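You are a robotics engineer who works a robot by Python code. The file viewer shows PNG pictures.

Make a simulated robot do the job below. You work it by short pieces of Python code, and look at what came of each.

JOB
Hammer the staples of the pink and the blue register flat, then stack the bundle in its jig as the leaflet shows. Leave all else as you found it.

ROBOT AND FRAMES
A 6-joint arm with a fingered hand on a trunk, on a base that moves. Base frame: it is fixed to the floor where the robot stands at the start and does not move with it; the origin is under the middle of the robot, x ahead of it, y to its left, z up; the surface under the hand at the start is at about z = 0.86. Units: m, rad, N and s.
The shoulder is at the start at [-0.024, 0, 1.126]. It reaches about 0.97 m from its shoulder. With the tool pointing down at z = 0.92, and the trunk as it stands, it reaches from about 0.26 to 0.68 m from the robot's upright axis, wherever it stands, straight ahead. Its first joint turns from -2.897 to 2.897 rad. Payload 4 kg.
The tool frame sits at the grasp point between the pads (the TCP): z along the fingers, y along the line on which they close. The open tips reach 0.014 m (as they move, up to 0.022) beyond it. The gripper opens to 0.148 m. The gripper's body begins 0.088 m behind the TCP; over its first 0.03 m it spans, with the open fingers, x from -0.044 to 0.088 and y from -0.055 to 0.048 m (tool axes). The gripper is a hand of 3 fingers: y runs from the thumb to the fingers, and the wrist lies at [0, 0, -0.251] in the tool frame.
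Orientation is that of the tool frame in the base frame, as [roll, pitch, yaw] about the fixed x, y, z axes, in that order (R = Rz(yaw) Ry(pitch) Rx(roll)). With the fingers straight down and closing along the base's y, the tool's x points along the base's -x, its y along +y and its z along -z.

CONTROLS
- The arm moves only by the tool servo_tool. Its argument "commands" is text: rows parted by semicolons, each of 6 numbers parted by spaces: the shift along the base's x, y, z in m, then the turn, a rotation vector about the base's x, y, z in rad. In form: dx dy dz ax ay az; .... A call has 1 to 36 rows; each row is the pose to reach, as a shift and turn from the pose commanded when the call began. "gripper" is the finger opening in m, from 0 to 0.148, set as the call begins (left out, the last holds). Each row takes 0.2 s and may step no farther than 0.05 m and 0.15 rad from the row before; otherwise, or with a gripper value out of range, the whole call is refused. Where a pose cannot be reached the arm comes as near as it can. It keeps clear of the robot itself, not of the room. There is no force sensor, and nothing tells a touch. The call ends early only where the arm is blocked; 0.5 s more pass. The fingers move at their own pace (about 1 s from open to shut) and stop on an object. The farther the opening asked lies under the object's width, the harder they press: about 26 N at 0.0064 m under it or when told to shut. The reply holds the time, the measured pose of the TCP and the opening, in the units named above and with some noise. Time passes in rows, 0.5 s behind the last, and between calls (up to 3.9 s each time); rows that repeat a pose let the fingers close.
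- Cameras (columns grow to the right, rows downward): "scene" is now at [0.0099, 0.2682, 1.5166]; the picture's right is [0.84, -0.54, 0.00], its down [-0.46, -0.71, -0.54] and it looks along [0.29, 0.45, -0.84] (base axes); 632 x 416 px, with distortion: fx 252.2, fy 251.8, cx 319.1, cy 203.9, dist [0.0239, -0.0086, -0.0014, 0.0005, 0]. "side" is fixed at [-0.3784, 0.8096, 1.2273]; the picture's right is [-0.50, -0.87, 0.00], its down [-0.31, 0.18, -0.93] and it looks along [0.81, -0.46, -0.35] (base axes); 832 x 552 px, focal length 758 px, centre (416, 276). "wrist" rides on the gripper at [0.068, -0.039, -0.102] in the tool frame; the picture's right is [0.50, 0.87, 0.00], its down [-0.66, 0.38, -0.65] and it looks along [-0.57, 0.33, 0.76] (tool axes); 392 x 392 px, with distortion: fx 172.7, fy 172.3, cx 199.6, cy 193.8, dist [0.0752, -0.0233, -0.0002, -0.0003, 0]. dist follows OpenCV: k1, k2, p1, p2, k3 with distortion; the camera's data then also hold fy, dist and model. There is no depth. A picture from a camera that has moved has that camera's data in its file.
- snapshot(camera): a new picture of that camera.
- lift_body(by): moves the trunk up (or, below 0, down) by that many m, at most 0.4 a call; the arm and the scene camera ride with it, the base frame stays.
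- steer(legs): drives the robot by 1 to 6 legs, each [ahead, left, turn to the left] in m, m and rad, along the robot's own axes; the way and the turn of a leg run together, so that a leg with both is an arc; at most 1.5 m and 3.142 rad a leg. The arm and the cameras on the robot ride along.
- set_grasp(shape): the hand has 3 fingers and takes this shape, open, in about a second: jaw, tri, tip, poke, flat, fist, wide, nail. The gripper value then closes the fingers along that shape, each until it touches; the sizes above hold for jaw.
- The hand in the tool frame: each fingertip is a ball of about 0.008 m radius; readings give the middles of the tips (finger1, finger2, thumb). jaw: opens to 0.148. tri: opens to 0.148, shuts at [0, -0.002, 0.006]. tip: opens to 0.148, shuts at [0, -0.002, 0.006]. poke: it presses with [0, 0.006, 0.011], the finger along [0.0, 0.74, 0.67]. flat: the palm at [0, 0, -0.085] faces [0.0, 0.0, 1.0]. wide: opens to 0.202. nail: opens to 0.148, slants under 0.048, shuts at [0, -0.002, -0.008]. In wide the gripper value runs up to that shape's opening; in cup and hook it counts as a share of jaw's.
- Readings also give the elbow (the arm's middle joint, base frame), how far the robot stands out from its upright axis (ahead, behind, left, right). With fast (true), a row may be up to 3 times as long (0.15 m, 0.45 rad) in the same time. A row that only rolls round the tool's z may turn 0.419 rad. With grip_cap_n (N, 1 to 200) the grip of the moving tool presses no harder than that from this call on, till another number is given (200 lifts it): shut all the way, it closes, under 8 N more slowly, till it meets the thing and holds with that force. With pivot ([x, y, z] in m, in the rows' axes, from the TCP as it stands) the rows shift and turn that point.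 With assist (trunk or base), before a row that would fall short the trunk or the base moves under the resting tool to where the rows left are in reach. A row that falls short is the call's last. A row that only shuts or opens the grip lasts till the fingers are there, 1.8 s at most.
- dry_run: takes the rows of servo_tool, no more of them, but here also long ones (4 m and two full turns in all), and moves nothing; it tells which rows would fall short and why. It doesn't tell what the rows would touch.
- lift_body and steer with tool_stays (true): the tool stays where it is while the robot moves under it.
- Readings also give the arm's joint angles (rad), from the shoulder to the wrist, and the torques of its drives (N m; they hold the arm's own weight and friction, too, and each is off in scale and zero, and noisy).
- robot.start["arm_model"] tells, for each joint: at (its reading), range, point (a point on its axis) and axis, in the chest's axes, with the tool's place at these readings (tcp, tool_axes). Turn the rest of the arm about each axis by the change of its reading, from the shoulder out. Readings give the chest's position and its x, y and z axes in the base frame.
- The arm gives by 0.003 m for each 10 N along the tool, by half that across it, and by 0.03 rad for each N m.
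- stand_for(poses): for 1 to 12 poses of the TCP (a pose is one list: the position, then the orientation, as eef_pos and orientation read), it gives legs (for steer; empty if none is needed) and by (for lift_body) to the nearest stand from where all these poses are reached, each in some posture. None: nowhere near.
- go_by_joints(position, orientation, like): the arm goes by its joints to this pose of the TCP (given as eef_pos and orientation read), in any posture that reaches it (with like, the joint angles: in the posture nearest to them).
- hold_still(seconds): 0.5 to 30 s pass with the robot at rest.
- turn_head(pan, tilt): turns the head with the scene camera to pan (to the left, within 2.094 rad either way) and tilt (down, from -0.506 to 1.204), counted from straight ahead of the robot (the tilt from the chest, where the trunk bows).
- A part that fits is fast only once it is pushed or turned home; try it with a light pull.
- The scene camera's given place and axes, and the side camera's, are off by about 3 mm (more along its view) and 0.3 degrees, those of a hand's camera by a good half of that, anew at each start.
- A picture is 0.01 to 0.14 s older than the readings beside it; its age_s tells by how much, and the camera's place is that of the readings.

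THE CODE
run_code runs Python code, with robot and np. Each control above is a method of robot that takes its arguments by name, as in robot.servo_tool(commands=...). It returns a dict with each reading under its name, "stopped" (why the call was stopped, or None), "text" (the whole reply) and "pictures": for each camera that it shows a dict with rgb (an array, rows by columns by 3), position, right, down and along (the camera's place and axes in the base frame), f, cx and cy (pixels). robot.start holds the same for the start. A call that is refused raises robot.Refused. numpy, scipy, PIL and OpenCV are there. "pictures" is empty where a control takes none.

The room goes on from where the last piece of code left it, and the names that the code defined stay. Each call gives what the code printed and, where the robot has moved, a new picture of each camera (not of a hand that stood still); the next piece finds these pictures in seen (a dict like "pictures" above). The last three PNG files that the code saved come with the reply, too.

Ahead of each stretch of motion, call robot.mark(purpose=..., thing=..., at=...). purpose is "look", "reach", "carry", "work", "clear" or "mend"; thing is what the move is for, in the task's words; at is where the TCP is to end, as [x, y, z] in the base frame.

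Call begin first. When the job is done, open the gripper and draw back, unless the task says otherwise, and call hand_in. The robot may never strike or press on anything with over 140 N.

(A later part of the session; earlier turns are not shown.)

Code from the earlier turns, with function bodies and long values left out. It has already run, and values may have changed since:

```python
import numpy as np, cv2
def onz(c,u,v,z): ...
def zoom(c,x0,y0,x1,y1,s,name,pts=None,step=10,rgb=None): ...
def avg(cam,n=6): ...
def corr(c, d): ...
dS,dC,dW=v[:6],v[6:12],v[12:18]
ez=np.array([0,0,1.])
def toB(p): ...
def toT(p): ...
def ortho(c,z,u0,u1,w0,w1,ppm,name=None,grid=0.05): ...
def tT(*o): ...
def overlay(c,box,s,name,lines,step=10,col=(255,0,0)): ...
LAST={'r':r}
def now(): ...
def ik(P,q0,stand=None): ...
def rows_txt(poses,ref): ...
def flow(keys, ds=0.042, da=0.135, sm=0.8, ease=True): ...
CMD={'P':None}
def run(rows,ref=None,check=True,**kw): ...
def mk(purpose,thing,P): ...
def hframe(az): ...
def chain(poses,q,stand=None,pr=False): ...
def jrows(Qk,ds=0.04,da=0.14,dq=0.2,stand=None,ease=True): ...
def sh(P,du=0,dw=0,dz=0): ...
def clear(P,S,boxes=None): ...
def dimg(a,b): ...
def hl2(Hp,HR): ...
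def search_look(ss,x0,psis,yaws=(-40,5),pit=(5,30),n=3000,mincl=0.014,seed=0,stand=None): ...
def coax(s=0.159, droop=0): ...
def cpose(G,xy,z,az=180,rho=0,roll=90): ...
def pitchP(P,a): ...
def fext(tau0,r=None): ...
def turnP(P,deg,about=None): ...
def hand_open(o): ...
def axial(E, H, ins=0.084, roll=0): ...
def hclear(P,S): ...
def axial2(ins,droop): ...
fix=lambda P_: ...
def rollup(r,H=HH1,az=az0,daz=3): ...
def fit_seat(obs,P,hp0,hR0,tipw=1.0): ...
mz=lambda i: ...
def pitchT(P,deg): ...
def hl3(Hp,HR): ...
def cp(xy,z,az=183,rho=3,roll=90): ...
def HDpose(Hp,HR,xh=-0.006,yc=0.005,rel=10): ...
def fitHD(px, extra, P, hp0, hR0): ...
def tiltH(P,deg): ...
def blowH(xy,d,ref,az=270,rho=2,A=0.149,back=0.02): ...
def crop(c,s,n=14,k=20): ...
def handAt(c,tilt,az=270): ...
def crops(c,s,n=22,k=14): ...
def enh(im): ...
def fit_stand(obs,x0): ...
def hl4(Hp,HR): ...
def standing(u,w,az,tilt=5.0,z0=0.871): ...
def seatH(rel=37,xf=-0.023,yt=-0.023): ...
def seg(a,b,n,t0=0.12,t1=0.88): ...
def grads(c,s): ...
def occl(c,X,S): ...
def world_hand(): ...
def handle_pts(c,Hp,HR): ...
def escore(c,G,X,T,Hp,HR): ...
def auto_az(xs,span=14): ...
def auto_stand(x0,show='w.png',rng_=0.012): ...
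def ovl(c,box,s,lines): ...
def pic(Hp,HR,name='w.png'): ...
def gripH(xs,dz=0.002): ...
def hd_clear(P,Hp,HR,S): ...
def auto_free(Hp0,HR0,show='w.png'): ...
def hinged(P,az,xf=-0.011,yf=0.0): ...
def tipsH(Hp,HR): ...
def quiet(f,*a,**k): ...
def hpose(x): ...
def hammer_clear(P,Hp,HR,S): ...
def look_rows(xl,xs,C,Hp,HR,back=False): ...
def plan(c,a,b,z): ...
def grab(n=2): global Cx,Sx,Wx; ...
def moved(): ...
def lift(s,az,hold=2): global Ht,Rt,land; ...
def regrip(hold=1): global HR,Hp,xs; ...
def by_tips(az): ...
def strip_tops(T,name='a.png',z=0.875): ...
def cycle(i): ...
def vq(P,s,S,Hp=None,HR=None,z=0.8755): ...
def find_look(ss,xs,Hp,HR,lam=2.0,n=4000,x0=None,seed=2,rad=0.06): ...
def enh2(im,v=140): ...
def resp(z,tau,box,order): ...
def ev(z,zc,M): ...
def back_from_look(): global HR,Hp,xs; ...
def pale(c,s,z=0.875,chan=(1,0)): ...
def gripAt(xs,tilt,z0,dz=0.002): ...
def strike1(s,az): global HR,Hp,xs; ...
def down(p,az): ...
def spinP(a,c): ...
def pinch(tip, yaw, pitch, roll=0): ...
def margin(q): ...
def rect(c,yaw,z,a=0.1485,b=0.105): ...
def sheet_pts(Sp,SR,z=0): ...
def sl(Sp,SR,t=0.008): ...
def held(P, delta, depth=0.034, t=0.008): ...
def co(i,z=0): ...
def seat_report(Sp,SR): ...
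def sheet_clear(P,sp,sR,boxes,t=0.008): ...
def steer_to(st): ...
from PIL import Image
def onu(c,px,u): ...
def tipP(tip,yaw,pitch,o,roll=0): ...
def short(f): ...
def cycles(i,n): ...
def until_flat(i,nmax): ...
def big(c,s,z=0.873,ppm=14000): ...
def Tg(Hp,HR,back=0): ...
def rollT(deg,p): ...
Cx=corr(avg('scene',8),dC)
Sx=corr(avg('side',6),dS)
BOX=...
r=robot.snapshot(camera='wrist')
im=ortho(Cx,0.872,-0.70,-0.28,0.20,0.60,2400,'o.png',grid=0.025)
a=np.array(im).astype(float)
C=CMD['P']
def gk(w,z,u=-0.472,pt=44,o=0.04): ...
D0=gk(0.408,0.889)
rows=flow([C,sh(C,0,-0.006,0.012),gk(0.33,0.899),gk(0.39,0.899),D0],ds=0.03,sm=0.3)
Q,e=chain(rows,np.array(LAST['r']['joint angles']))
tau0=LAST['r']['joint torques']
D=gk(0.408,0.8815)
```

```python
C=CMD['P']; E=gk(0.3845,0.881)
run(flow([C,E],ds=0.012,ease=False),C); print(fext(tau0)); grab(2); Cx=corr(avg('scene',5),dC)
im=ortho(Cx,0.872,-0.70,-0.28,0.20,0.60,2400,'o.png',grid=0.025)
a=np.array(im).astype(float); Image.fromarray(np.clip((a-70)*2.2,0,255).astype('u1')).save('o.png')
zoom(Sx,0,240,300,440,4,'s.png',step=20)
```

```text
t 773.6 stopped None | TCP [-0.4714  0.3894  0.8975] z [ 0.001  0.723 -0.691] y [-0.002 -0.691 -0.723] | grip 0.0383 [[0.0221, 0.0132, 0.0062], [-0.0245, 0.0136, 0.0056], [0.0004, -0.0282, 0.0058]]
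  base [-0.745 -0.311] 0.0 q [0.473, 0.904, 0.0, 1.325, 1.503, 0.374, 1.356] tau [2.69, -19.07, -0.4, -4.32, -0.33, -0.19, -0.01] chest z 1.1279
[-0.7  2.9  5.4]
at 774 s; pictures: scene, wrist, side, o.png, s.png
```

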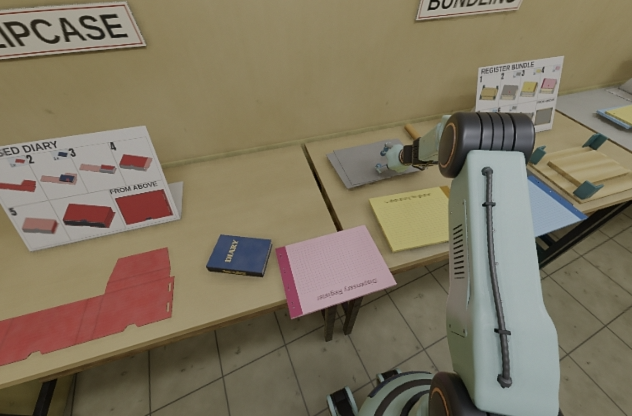

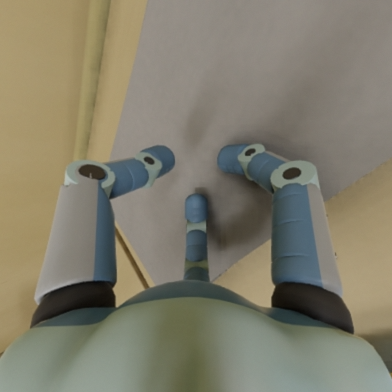

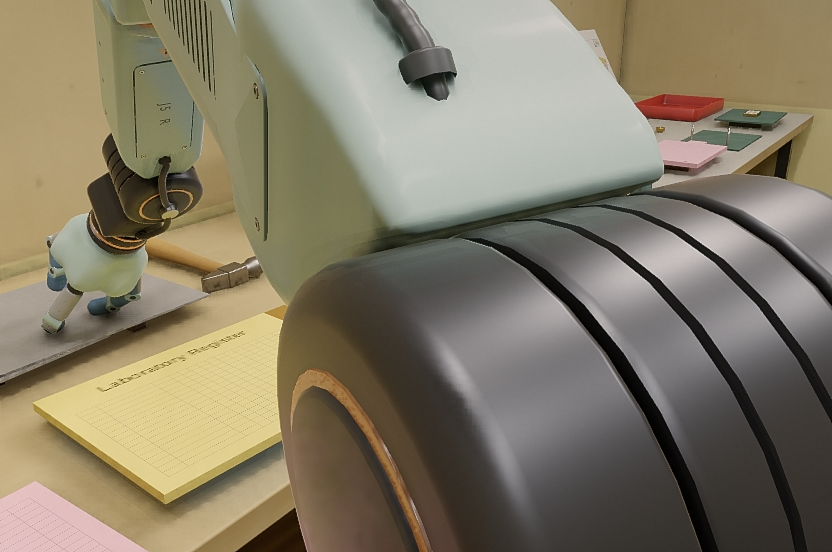

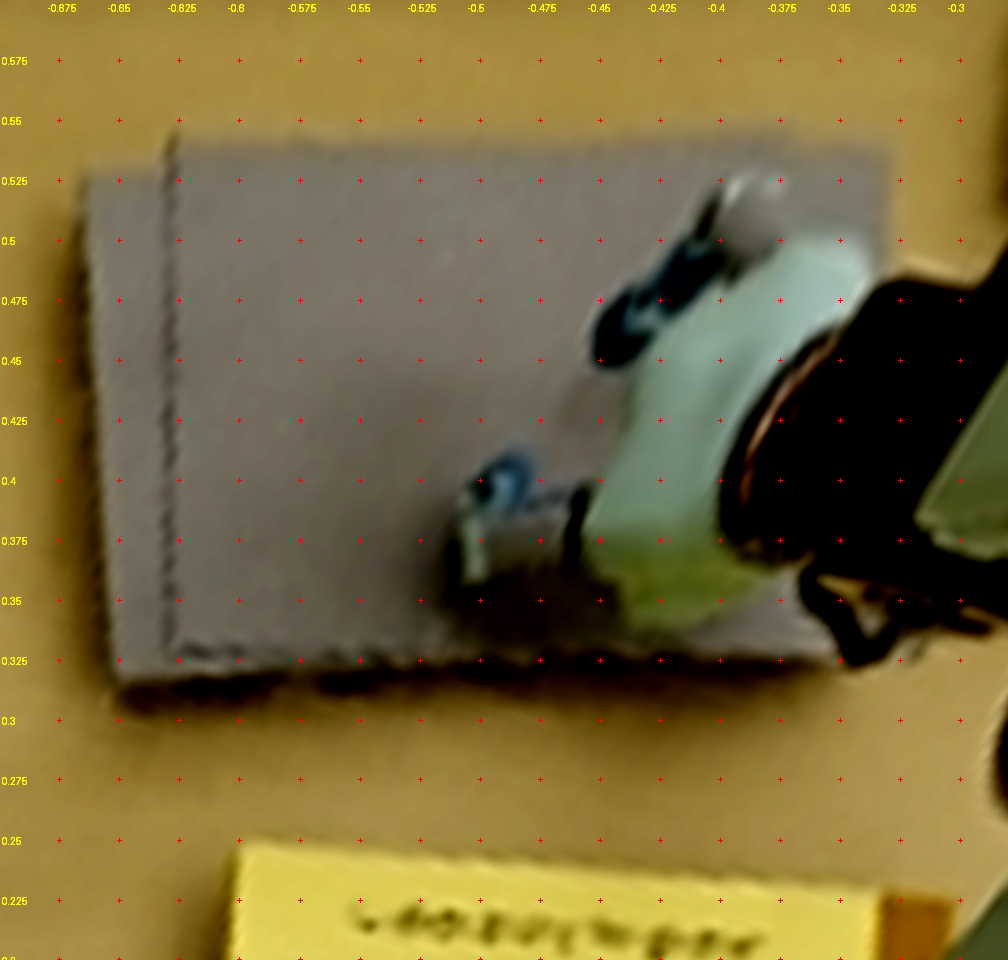

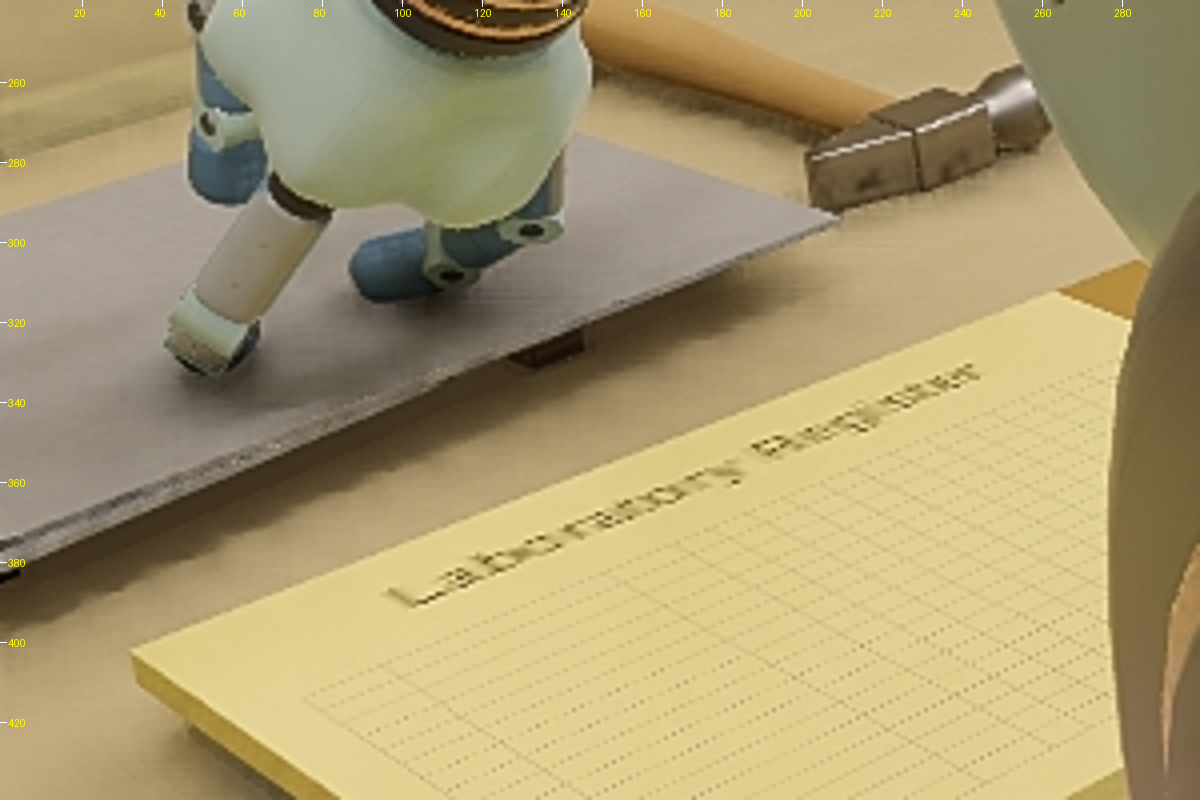

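```python
grab(3)
print('leaf TL',tT((Sx,245,65),(Cx,479,66)) if False else '')
zoom(Cx,440,40,600,170,7,'c.png',step=10)
q=np.array(LAST['r']['joint angles'])
def rk(u,z,w=0.456,pt=33,o=0.033): return tipP([u,w,z],90,pt,o)
for st in [(-0.12,-0.21,0),(-0.2,-0.205,0),(-0.3,-0.2,0),(-0.05,-0.21,0)]:
    print(st,[(ik(P_,np.array([0.1,1.0,0,1.0,1.5,1.0,-0.3]),st)[0].round(2).tolist(),round(ik(P_,np.array([0.1,1.0,0,1.0,1.5,1.0,-0.3]),st)[1],3)) for P_ in (rk(-0.317,0.8615),pinch([-0.33,0.44,0.97],90,3))])
for st in [(0.2,-0.25,0),(0.3,-0.3,0),(0.45,-0.35,0),(0.1,-0.21,0)]:
    print(st,[(ik(P_,np.array([0.6,1.0,0,1.0,1.5,1.0,-0.3]),st)[0].round(2).tolist(),round(ik(P_,np.array([0.6,1.0,0,1.0,1.5,1.0,-0.3]),st)[1],3)) for P_ in (pinch([0.405,0.172,0.88],90,32),pinch([0.405,0.172,0.96],90,3))])
```

```text
leaf TL 
(-0.12, -0.21, 0) [([0.03, 1.25, 0.0, 0.72, 1.06, 1.31, 1.1], np.float64(0.0)), ([0.07, 1.26, 0.0, 0.81, 1.49, 1.6, 0.94], np.float64(0.0))]
(-0.2, -0.205, 0) [([0.14, 1.26, 0.0, 0.71, 1.02, 1.4, 1.05], np.float64(0.0)), ([0.19, 1.29, 0.0, 0.75, 1.44, 1.71, 0.95], np.float64(0.0))]
(-0.3, -0.2, 0) [([0.28, 1.37, 0.0, 0.48, 0.97, 1.58, 1.08], np.float64(0.0)), ([0.33, 1.43, 0.0, 0.46, 1.42, 1.86, 1.09], np.float64(0.0))]
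(-0.05, -0.21, 0) [([-0.07, 1.26, 0.0, 0.7, 1.08, 1.23, 1.15], np.float64(0.0)), ([-0.03, 1.25, 0.0, 0.82, 1.54, 1.51, 0.93], np.float64(0.0))]
(0.2, -0.25, 0) [([0.75, 1.06, 0.0, 1.25, 0.73, 1.61, 0.47], np.float64(0.0)), ([0.79, 1.14, 0.0, 1.18, 0.95, 2.01, 0.5], np.float64(0.043))]
(0.3, -0.3, 0) [([0.58, 0.99, 0.0, 1.37, 0.85, 1.48, 0.52], np.float64(0.0)), ([0.62, 1.13, 0.0, 1.21, 1.08, 1.96, 0.56], np.float64(0.0))]
(0.45, -0.35, 0) [([0.31, 0.94, 0.0, 1.47, 1.03, 1.31, 0.59], np.float64(0.0)), ([0.37, 1.05, 0.0, 1.36, 1.26, 1.77, 0.55], np.float64(0.0))]
(0.1, -0.21, 0) [([0.9, 1.2, 0.0, 0.94, 0.64, 1.81, 0.48], np.float64(0.0)), ([0.94, 1.16, 0.0, 1.13, 0.86, 2.01, 0.47], np.float64(0.119))]
at 774 s; pictures: c.png
```

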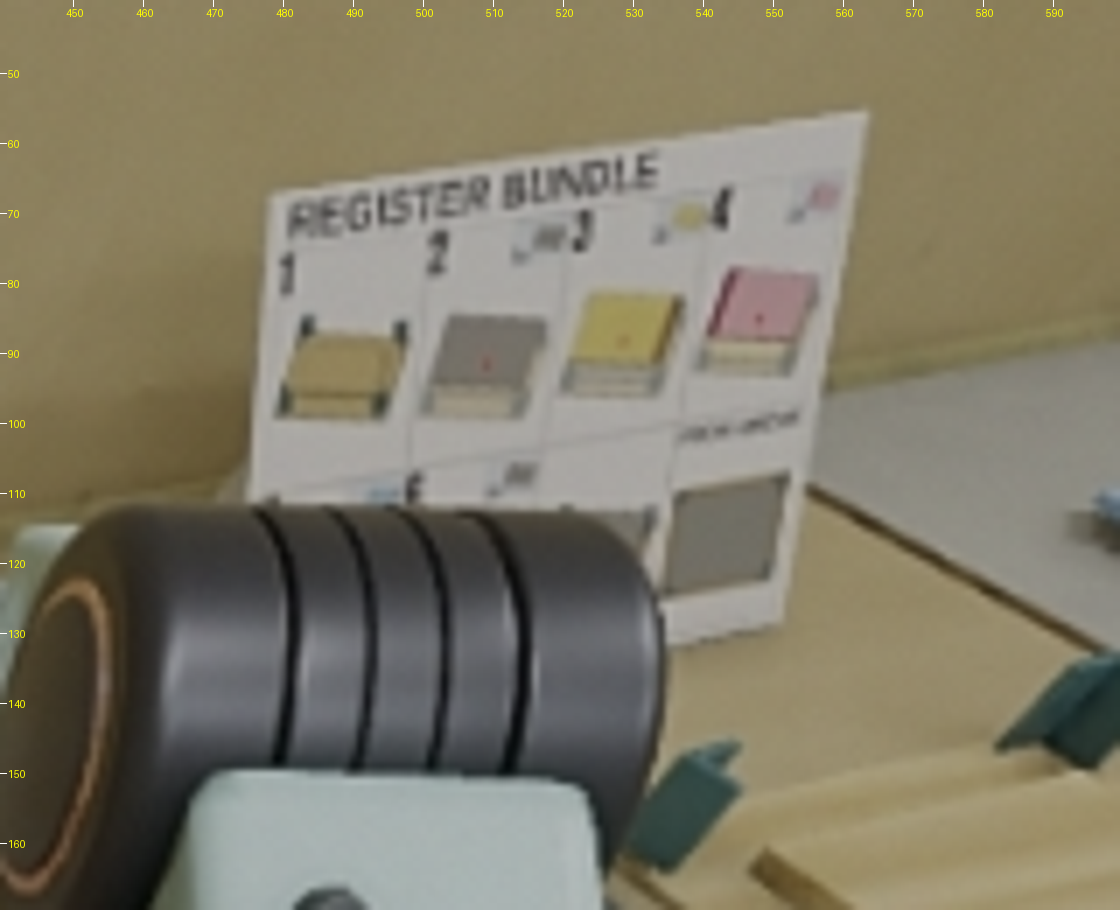

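```python
print('TL',tT((Sx,243,65),(Cx,478,67)),'BL',toT(onz(Sx,318,235,0.849)).round(3),'BR',toT(onz(Cx,551,128.5,0.85)).round(3))
Hp,HR=toB([-0.245,0.385,0.8635]),hframe(358)
overlay(Sx,(110,220,280,310),6,'s.png',hl4(Hp-ez*0.004,HR),step=10)
stA=(-0.22,-0.207,0)
BOX['greyB']=(-0.665,-0.357,0.317,0.545,0.874); BOX['greyA']=(-0.63,-0.3305,0.327,0.538,0.8765)
B3={k:v for k,v in BOX.items() if k not in('ham','greyA','greyB')}
for P_ in (rk(-0.316,0.90),rk(-0.316,0.8615),rk(-0.342,0.8615)):
    print(round(hammer_clear(P_,Hp,HR,hand_open(0.033)),4),clear(P_,hand_open(0.033),B3),toT(P_[0]-0.251*P_[1][:,2]).round(3))
q=np.array(LAST['r']['joint angles']); C=CMD['P']
qc,e=ik(rk(-0.345,0.935,w=0.44),np.array([0.14,1.26,0,0.71,1.02,1.4,1.05]),stA); print(qc.round(2),e)
q1,_=ik(sh(C,-0.004,0,0.03),q)
R_,Q_=jrows([q,q1,qc]); print(len(R_),[clear(p,hand_open(0.035))[0][0] for p in R_],toT(R_[-1][0]).round(3))
print(robot.dry_run(commands=rows_txt(R_,C))['text'])
```

```text
TL (array([-0.0179,  0.5814,  1.1115]), [[-0.4, 0.2], [0.2, -0.0]]) BL [-0.018  0.434  0.849] BR [0.4   0.422 0.85 ]
0.0234 [(0.0385, 'table', 0), (0.0412, 'leaf', 81)] [-0.107  0.456  1.05 ]
-0.0026 [(0.0, 'table', 0), (0.0412, 'leaf', 81)] [-0.107  0.456  1.012]
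-0.002 [(0.0, 'table', 0), (0.0672, 'leaf', 81)] [-0.133  0.456  1.012]
[0.13 1.05 0.   0.92 1.03 1.39 1.04] 7.913407955584262e-07
14 [0.0189, 0.0222, 0.0224, 0.024, 0.0259, 0.0285, 0.0325, 0.0418, 0.0526, 0.0609, 0.0639, 0.0673, 0.0712, 0.0731] [-0.872  0.336  0.949]
every row is in reach
fingertips at the last pose, as now bent (base frame): [[0.311, 1.103, 0.934], [0.269, 1.083, 0.934], [0.281, 1.113, 0.968]]
at 774 s; pictures: scene, wrist, side, s.png
```

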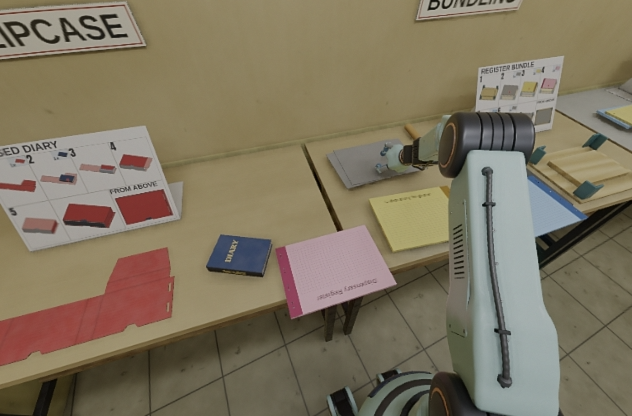

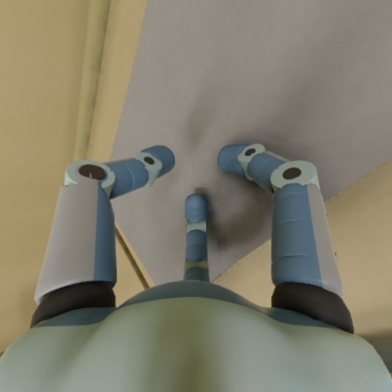

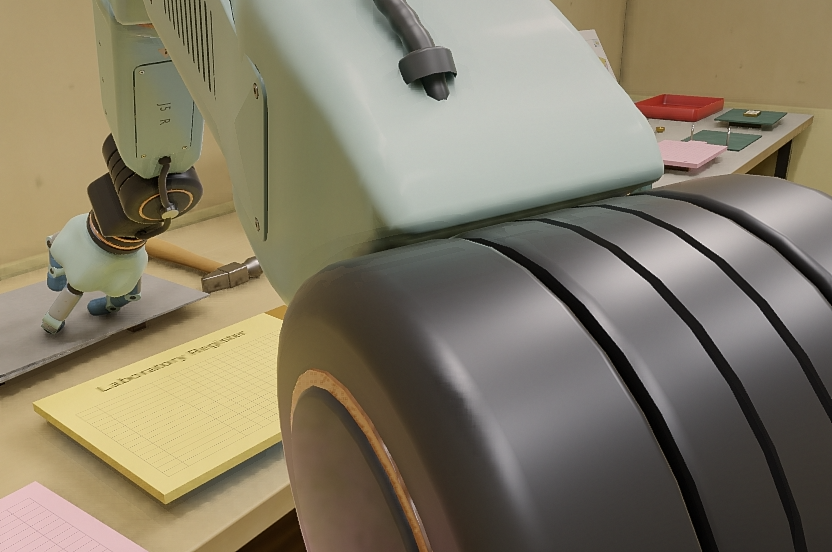

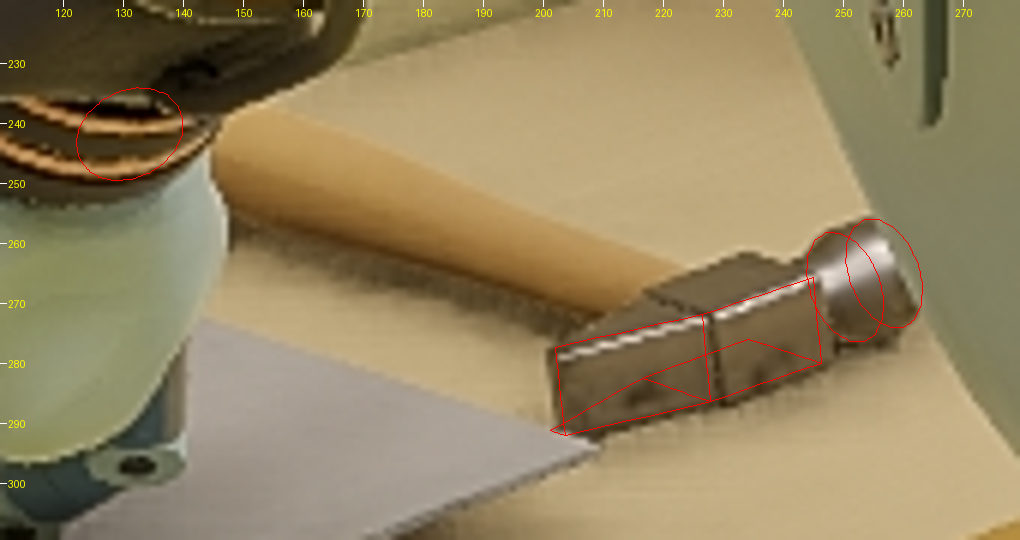

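```python
GA=rk(-0.342,0.8615,w=0.459)
mk('reach','grey board',GA)
run(R_,C,gripper=0.033)
steer_to(stA); grab(4)
L=[rect((-0.479,0.4325),0,0.8765),rect((-0.511,0.430),3.2,0.8745)]
overlay(Wx,(0,0,392,392),3,'w.png',L+hl4(Hp,HR),step=20)
Cx=corr(avg('scene',5),dC)
im=ortho(Cx,0.874,-0.70,-0.18,0.28,0.60,2400,'o.png',grid=0.025)
a=np.array(im).astype(float); Image.fromarray(np.clip((a-70)*2.2,0,255).astype('u1')).save('o.png')
```

```text
t 776.9 stopped None | TCP [-0.8714  0.3352  0.948 ] z [-0.837  0.002 -0.547] y [ 0.547 -0.005 -0.837] | grip 0.0327 [[0.0222, 0.0121, 0.0053], [-0.0208, 0.0118, 0.0053], [0.0002, -0.0251, 0.0066]]
  base [-0.745 -0.311] 0.0 q [0.133, 1.051, 0.0, 0.93, 1.026, 1.386, 1.042] tau [0.84, -23.88, -0.18, -7.78, 0.8, 0.49, -0.01] chest z 1.1289
t 782.0 stopped None | TCP [-0.3426  0.4384  0.9491] z [-0.839  0.008 -0.544] y [ 0.544 -0.006 -0.839] | grip 0.0327 [[0.0222, 0.0121, 0.0053], [-0.0208, 0.0118, 0.0053], [0.0002, -0.0251, 0.0066]]
  base [-0.221 -0.206] 0.005 q [0.133, 1.049, 0.0, 0.932, 1.028, 1.386, 1.042] tau [0.84, -24.27, -0.14, -7.21, 0.67, 0.33, -0.01] chest z 1.1277
at 782 s; pictures: scene, wrist, side, w.png, o.png
```

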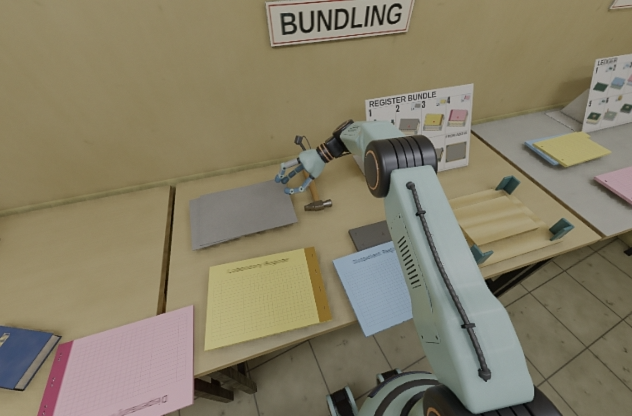

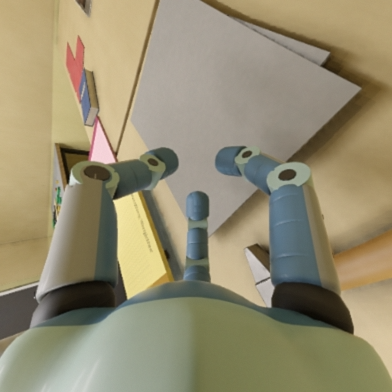

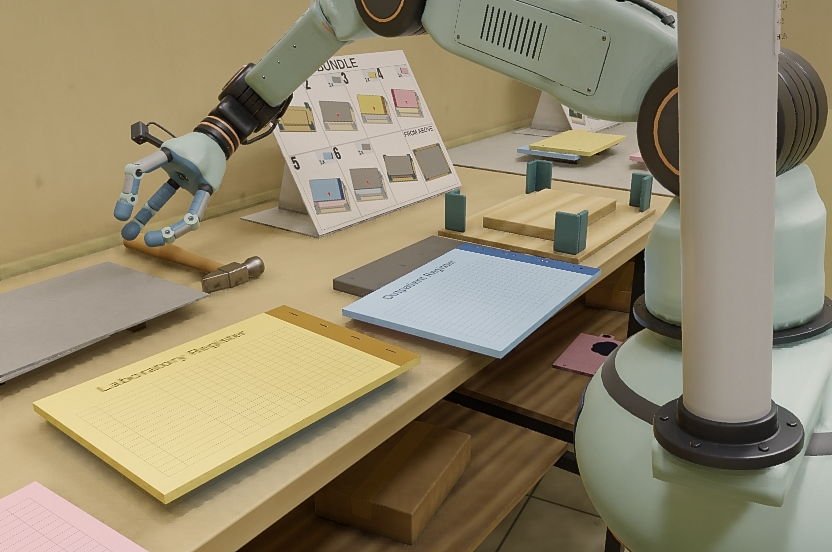

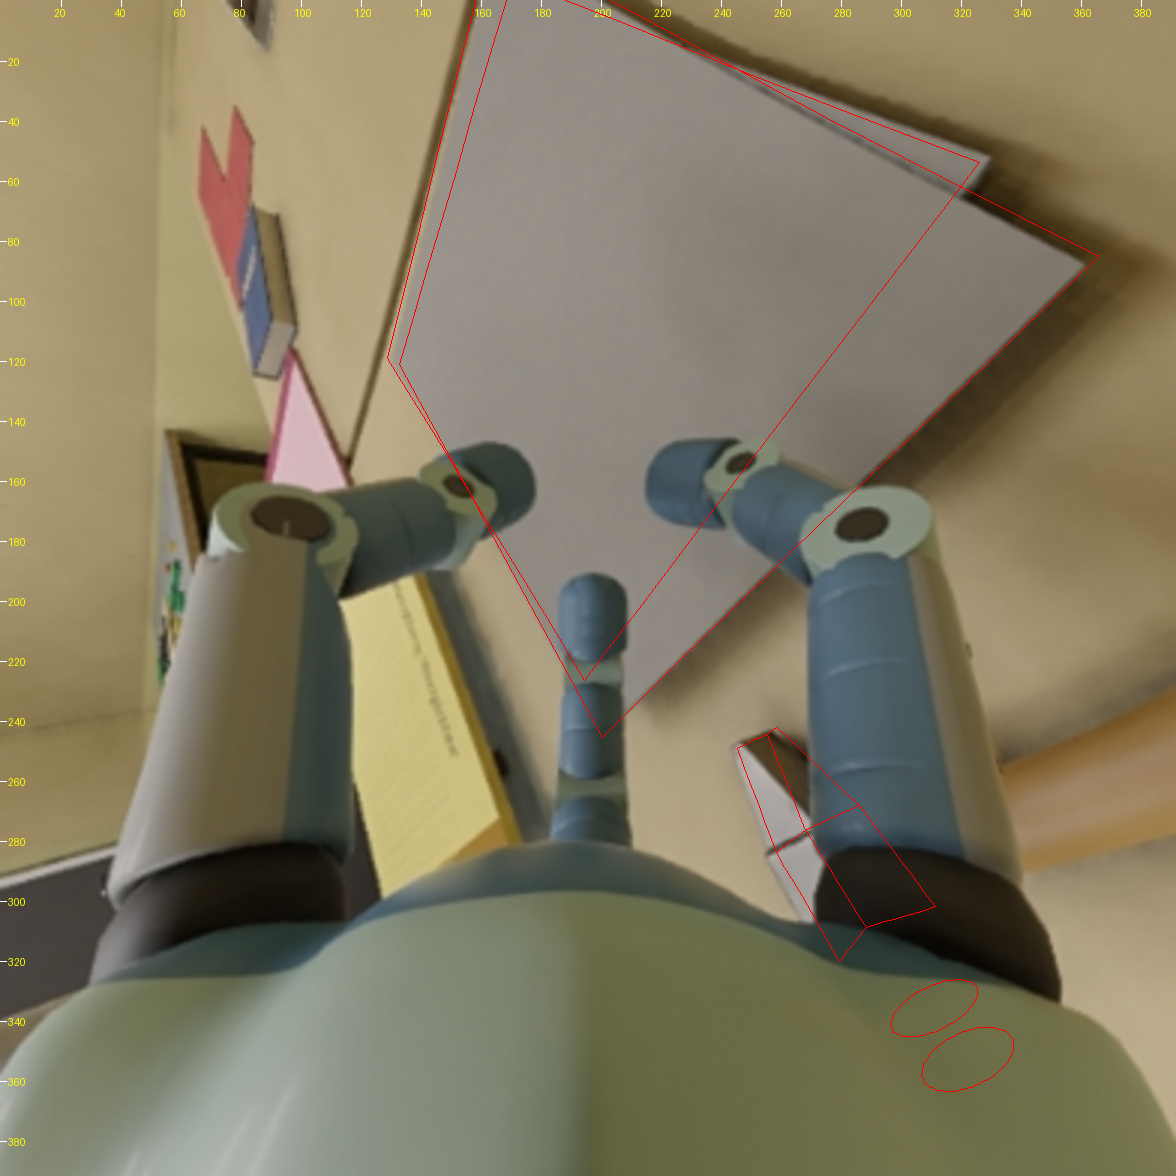

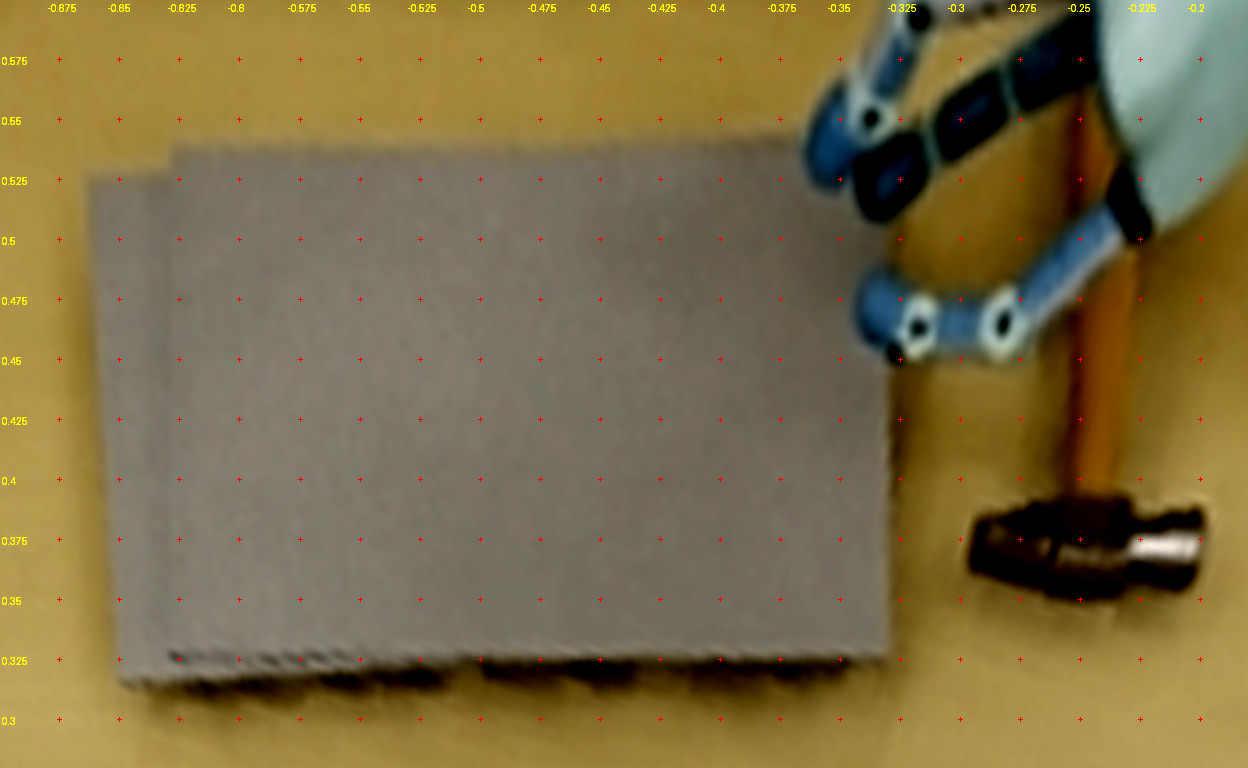

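```python
C=CMD['P']; wp=0.457
K=[C,rk(-0.319,0.905,wp),rk(-0.316,0.875,wp),rk(-0.316,0.8622,wp)]
r1=flow(K,ds=0.024,sm=0.3); GA=rk(-0.341,0.8620,wp)
r2=[rk(-0.3185,0.862,wp),rk(-0.330,0.862,wp),GA]
tau0=LAST['r']['joint torques']
run(r1+r2,C); grab(3); print(fext(tau0),[toT(now()[0]+now()[1]@np.array(t)).round(4) for t in LAST['r']['fingertips']])
overlay(Wx,(60,40,360,340),4,'w.png',[rect((-0.479,0.431),0,0.8765),rect((-0.511,0.430),3.2,0.8745)],step=20); zoom(Sx,60,200,300,340,5,'s.png',step=20)
```

```text
t 784.1 stopped None | TCP [-0.3415  0.4565  0.8747] z [-0.84  -0.002 -0.543] y [ 0.543 -0.001 -0.84 ] | grip 0.0327 [[0.0222, 0.0121, 0.0053], [-0.0208, 0.0118, 0.0053], [0.0002, -0.0251, 0.0066]]
  base [-0.22  -0.206] 0.005 q [0.127, 1.276, 0.0, 0.672, 1.019, 1.407, 1.07] tau [0.39, -25.01, -0.01, -7.01, 0.8, 0.32, -0.05] chest z 1.1274
[ 0.5  0.4 -1. ] [array([-0.3394,  0.4786,  0.8616]), array([-0.3395,  0.4356,  0.862 ]), array([-0.3607,  0.4567,  0.8922])]
at 784 s; pictures: scene, wrist, side, w.png, s.png
```

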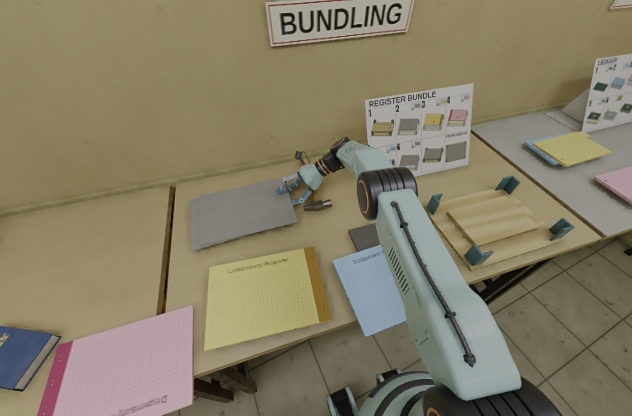

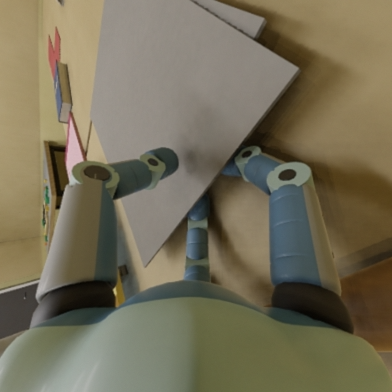

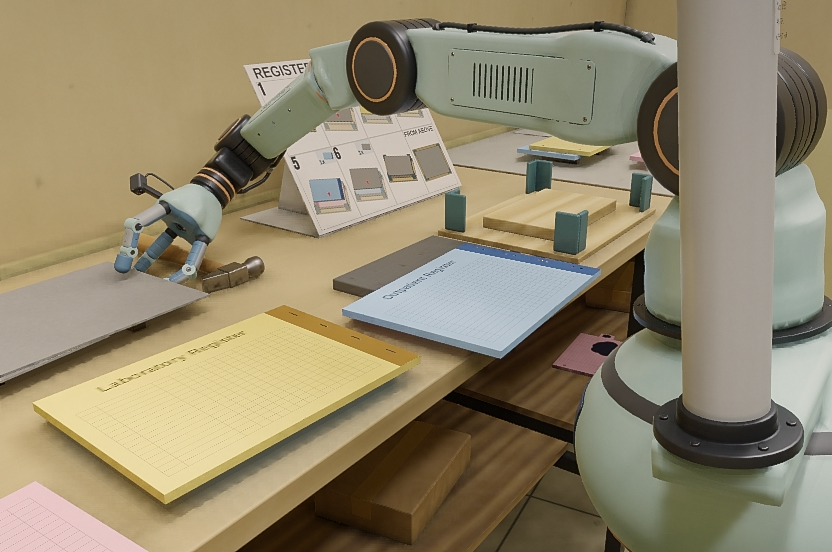

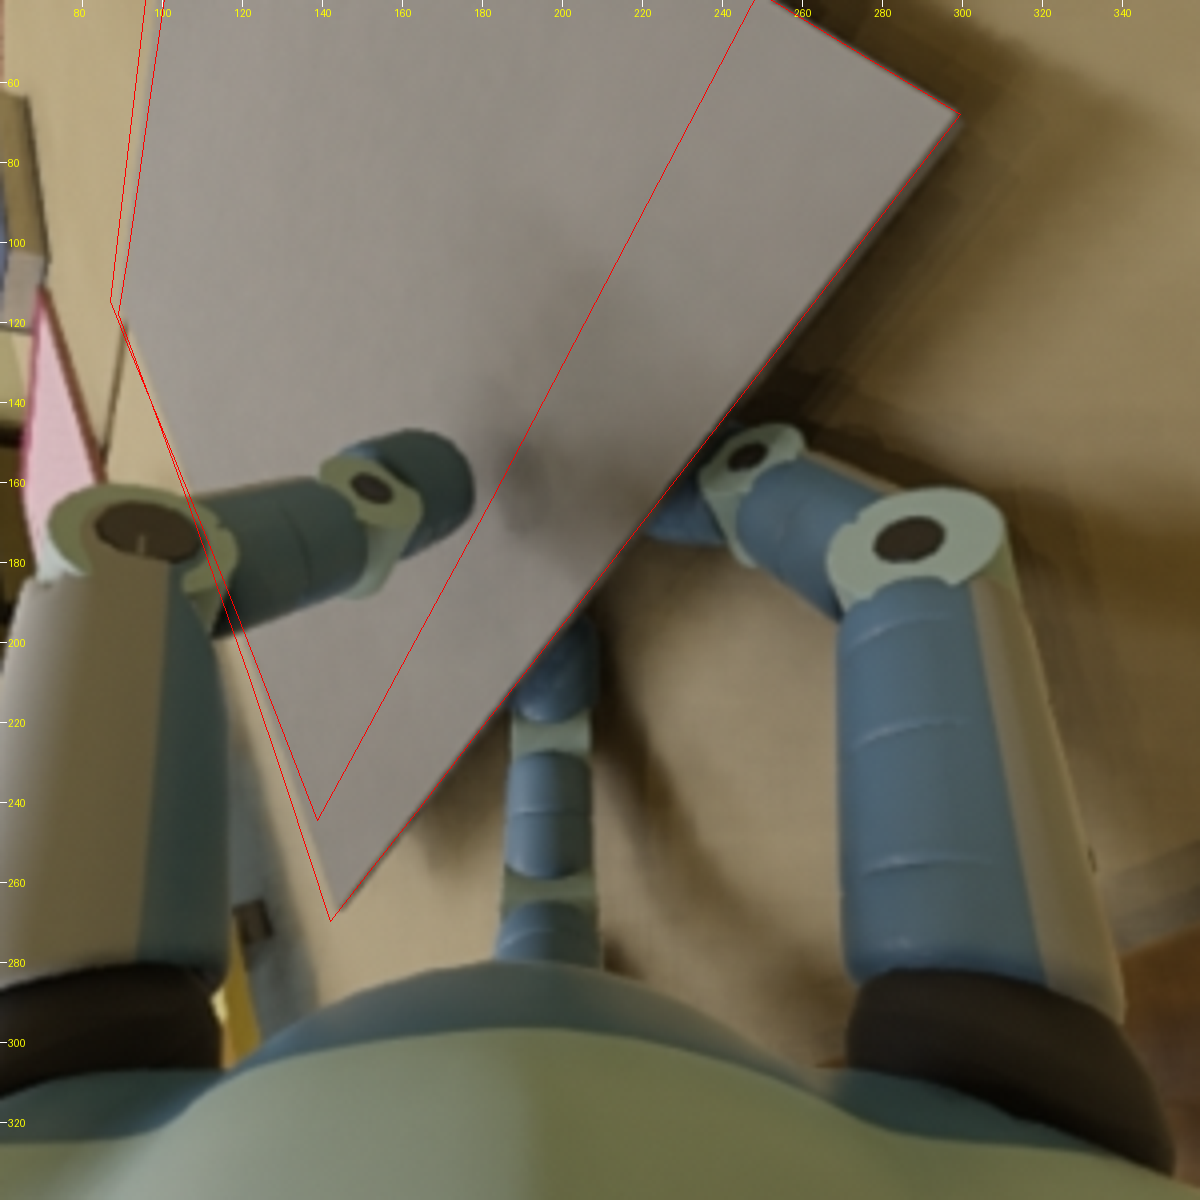

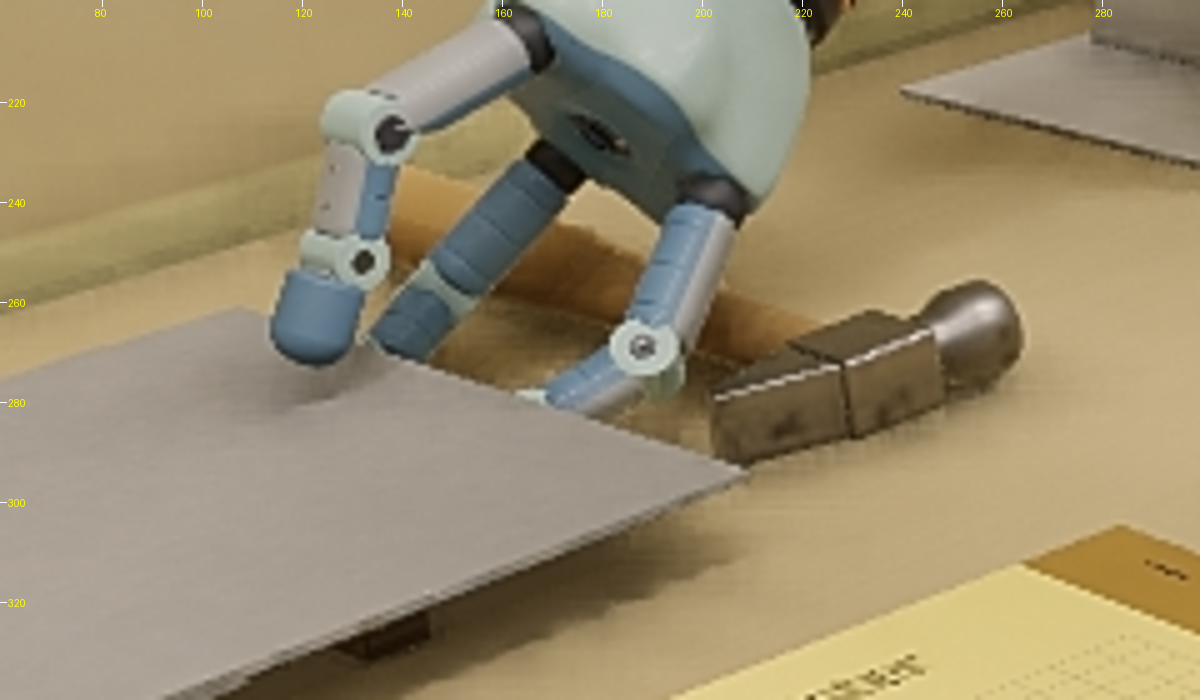

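```python
C=CMD['P']; G=rk(-0.344,0.8635,wp)
run([G],C)
run([G],G,gripper=0.0,grip_cap_n=200)
pp=toT(G[0]+G[1]@np.array([0,-0.004,0.005])); print(pp)
keys=[G,pinch(pp+[0,0,0.012],90,30),pinch(pp+[-0.001,0,0.03],90,20)]
PJ=pinch([0.40,0.176,0.88],90,32)
mk('carry','grey board',PJ)
run(flow(keys,ds=0.012,da=0.08,ease=False),G); grab(3)
zoom(Wx,60,0,360,340,3,'w.png',step=20); zoom(Sx,0,200,300,400,4,'s.png',step=20)
```

```text
t 784.5 stopped None | TCP [-0.3431  0.4558  0.876 ] z [-0.84  -0.002 -0.543] y [ 0.543 -0.001 -0.84 ] | grip 0.0327 [[0.0222, 0.0121, 0.0053], [-0.0208, 0.0118, 0.0053], [0.0002, -0.0251, 0.0066]]
  base [-0.22  -0.206] 0.005 q [0.124, 1.272, 0.0, 0.679, 1.021, 1.401, 1.07] tau [0.93, -25.05, -0.19, -7.04, 0.72, 0.33, -0.06] chest z 1.1274
t 786.0 stopped None | TCP [-0.3427  0.4559  0.876 ] z [-0.84  -0.003 -0.543] y [ 0.543 -0.002 -0.84 ] | grip 0.0072 [[0.0057, 0.0046, 0.0053], [-0.0076, 0.0042, 0.0052], [0.0001, -0.0151, 0.0059]]
  base [-0.22  -0.206] 0.005 q [0.124, 1.272, 0.0, 0.677, 1.021, 1.403, 1.07] tau [0.58, -24.67, -0.3, -8.03, 0.76, 0.37, -0.01] chest z 1.1274
[-0.35201171  0.457       0.87767304]
t 787.1 stopped None | TCP [-0.3455  0.4562  0.9048] z [-0.939 -0.001 -0.343] y [ 0.343  0.    -0.939] | grip 0.0057 [[0.0051, 0.0026, 0.0052], [-0.0072, 0.004, 0.0041], [0.0001, -0.012, 0.0058]]
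  base [-0.22  -0.206] 0.005 q [0.157, 1.349, 0.0, 0.579, 1.206, 1.55, 1.054] tau [1.04, -25.0, -0.31, -7.78, 0.99, 0.58, 0.03] chest z 1.1273
at 787 s; pictures: scene, wrist, side, w.png, s.png
```

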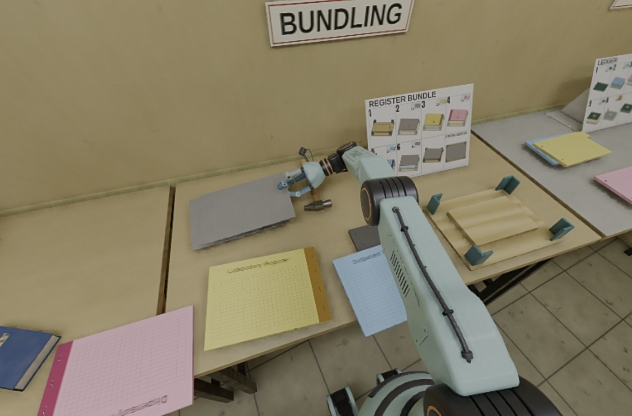

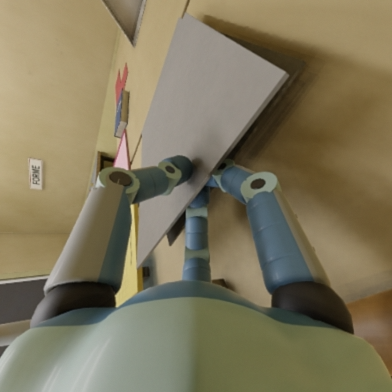

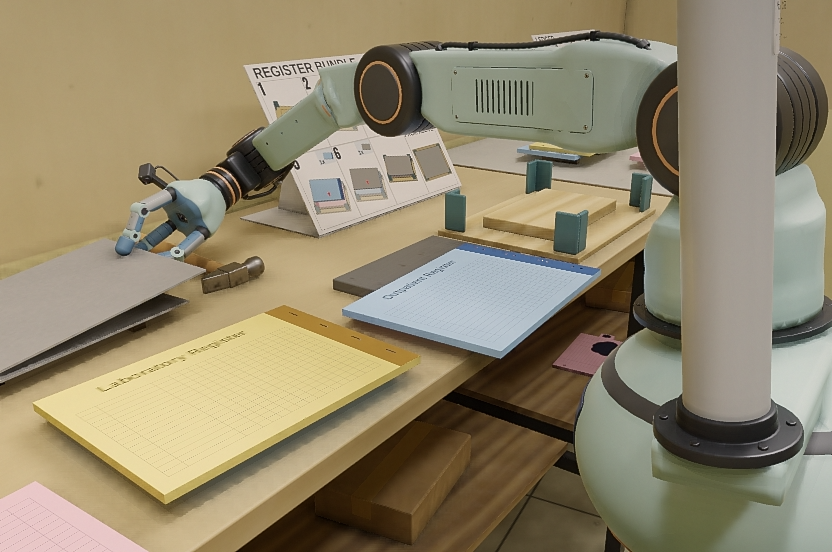

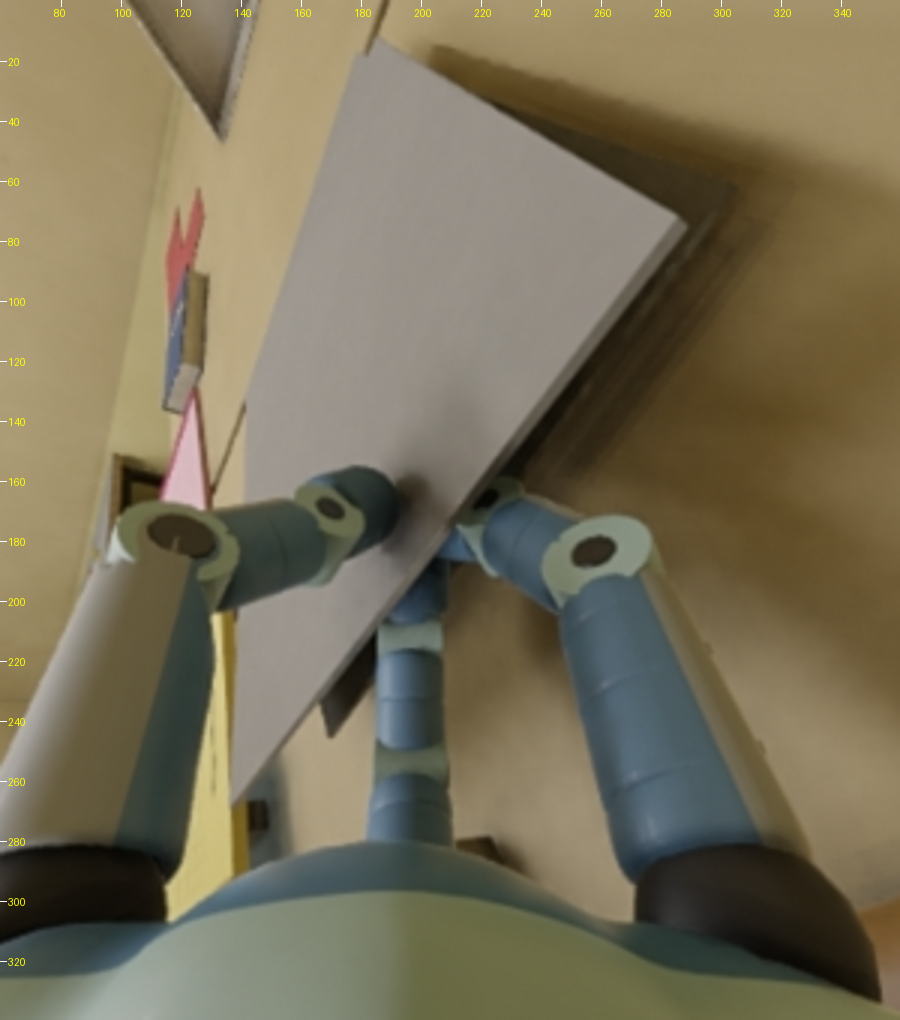

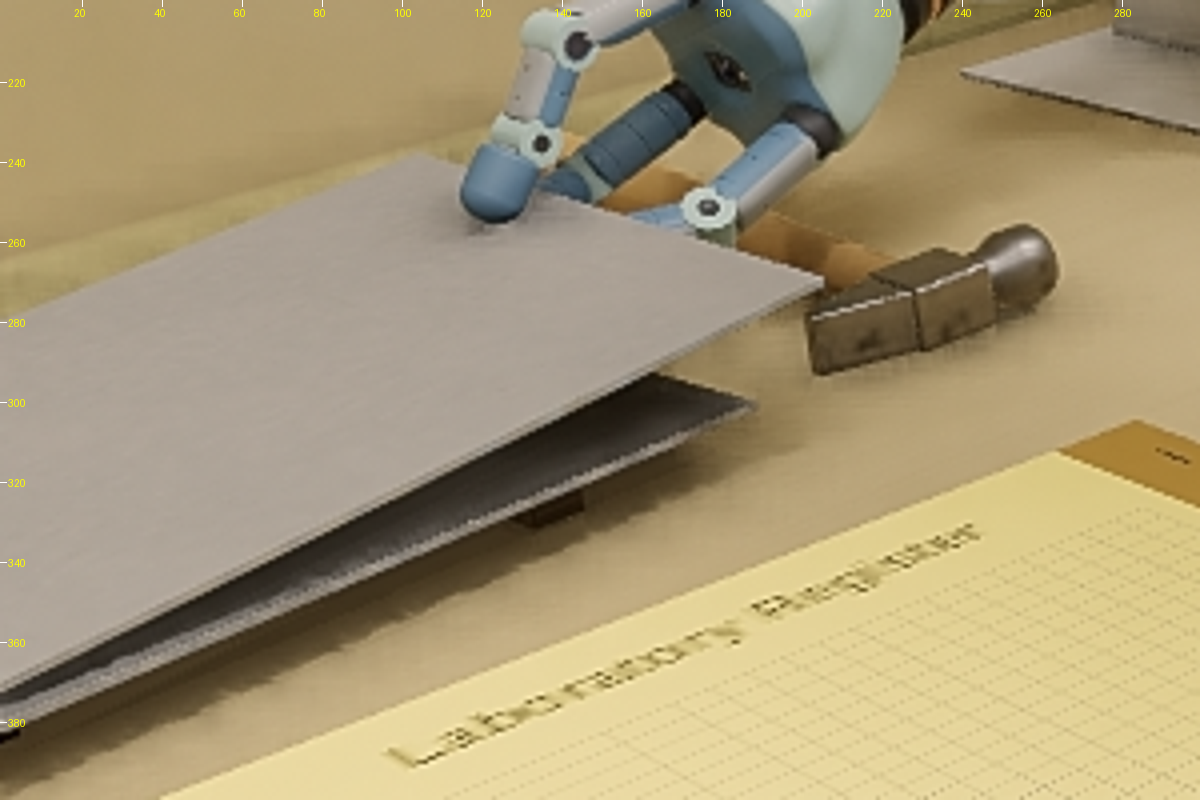

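```python
C=CMD['P']; q=np.array(LAST['r']['joint angles'])
keys=[C,pinch([-0.356,0.457,0.932],90,8),pinch([-0.358,0.445,0.962],90,2),pinch([-0.345,0.385,0.98],90,0),pinch([-0.28,0.335,0.985],90,0),pinch([-0.21,0.325,0.985],90,0)]
rows=flow(keys,ds=0.034,da=0.09,sm=0.5)
Q,e=chain(rows,q); print(len(rows),e,Q[:,3].min().round(2),Q[:,5].max().round(2),Q[-1].round(2),min(clear(p,hand_open(0.005))[0] for p in rows))
run(rows,C); grab(3)
zoom(Sx,0,100,420,360,3,'s.png',step=20); zoom(Cx,170,130,400,270,5,'c.png',step=10); zoom(Wx,60,0,360,340,3,'w.png',step=20)
```

```text
11 9.336527734271627e-07 0.52 1.89 [0.44 1.09 0.   1.21 1.26 1.89 0.65] (0.0102, 'ham', 9)
t 789.8 stopped None | TCP [-0.2048  0.3262  0.9796] z [-1.    -0.002 -0.006] y [ 0.006 -0.004 -1.   ] | grip 0.0048 [[0.0051, 0.002, 0.0053], [-0.0051, 0.0044, 0.0042], [0.0002, -0.0111, 0.0052]]
  base [-0.22  -0.206] 0.005 q [0.436, 1.103, 0.0, 1.197, 1.262, 1.888, 0.66] tau [1.95, -23.45, -0.37, -6.26, 0.8, 1.2, 0.0] chest z 1.1274
at 790 s; pictures: scene, wrist, side, s.png, c.png, w.png
```

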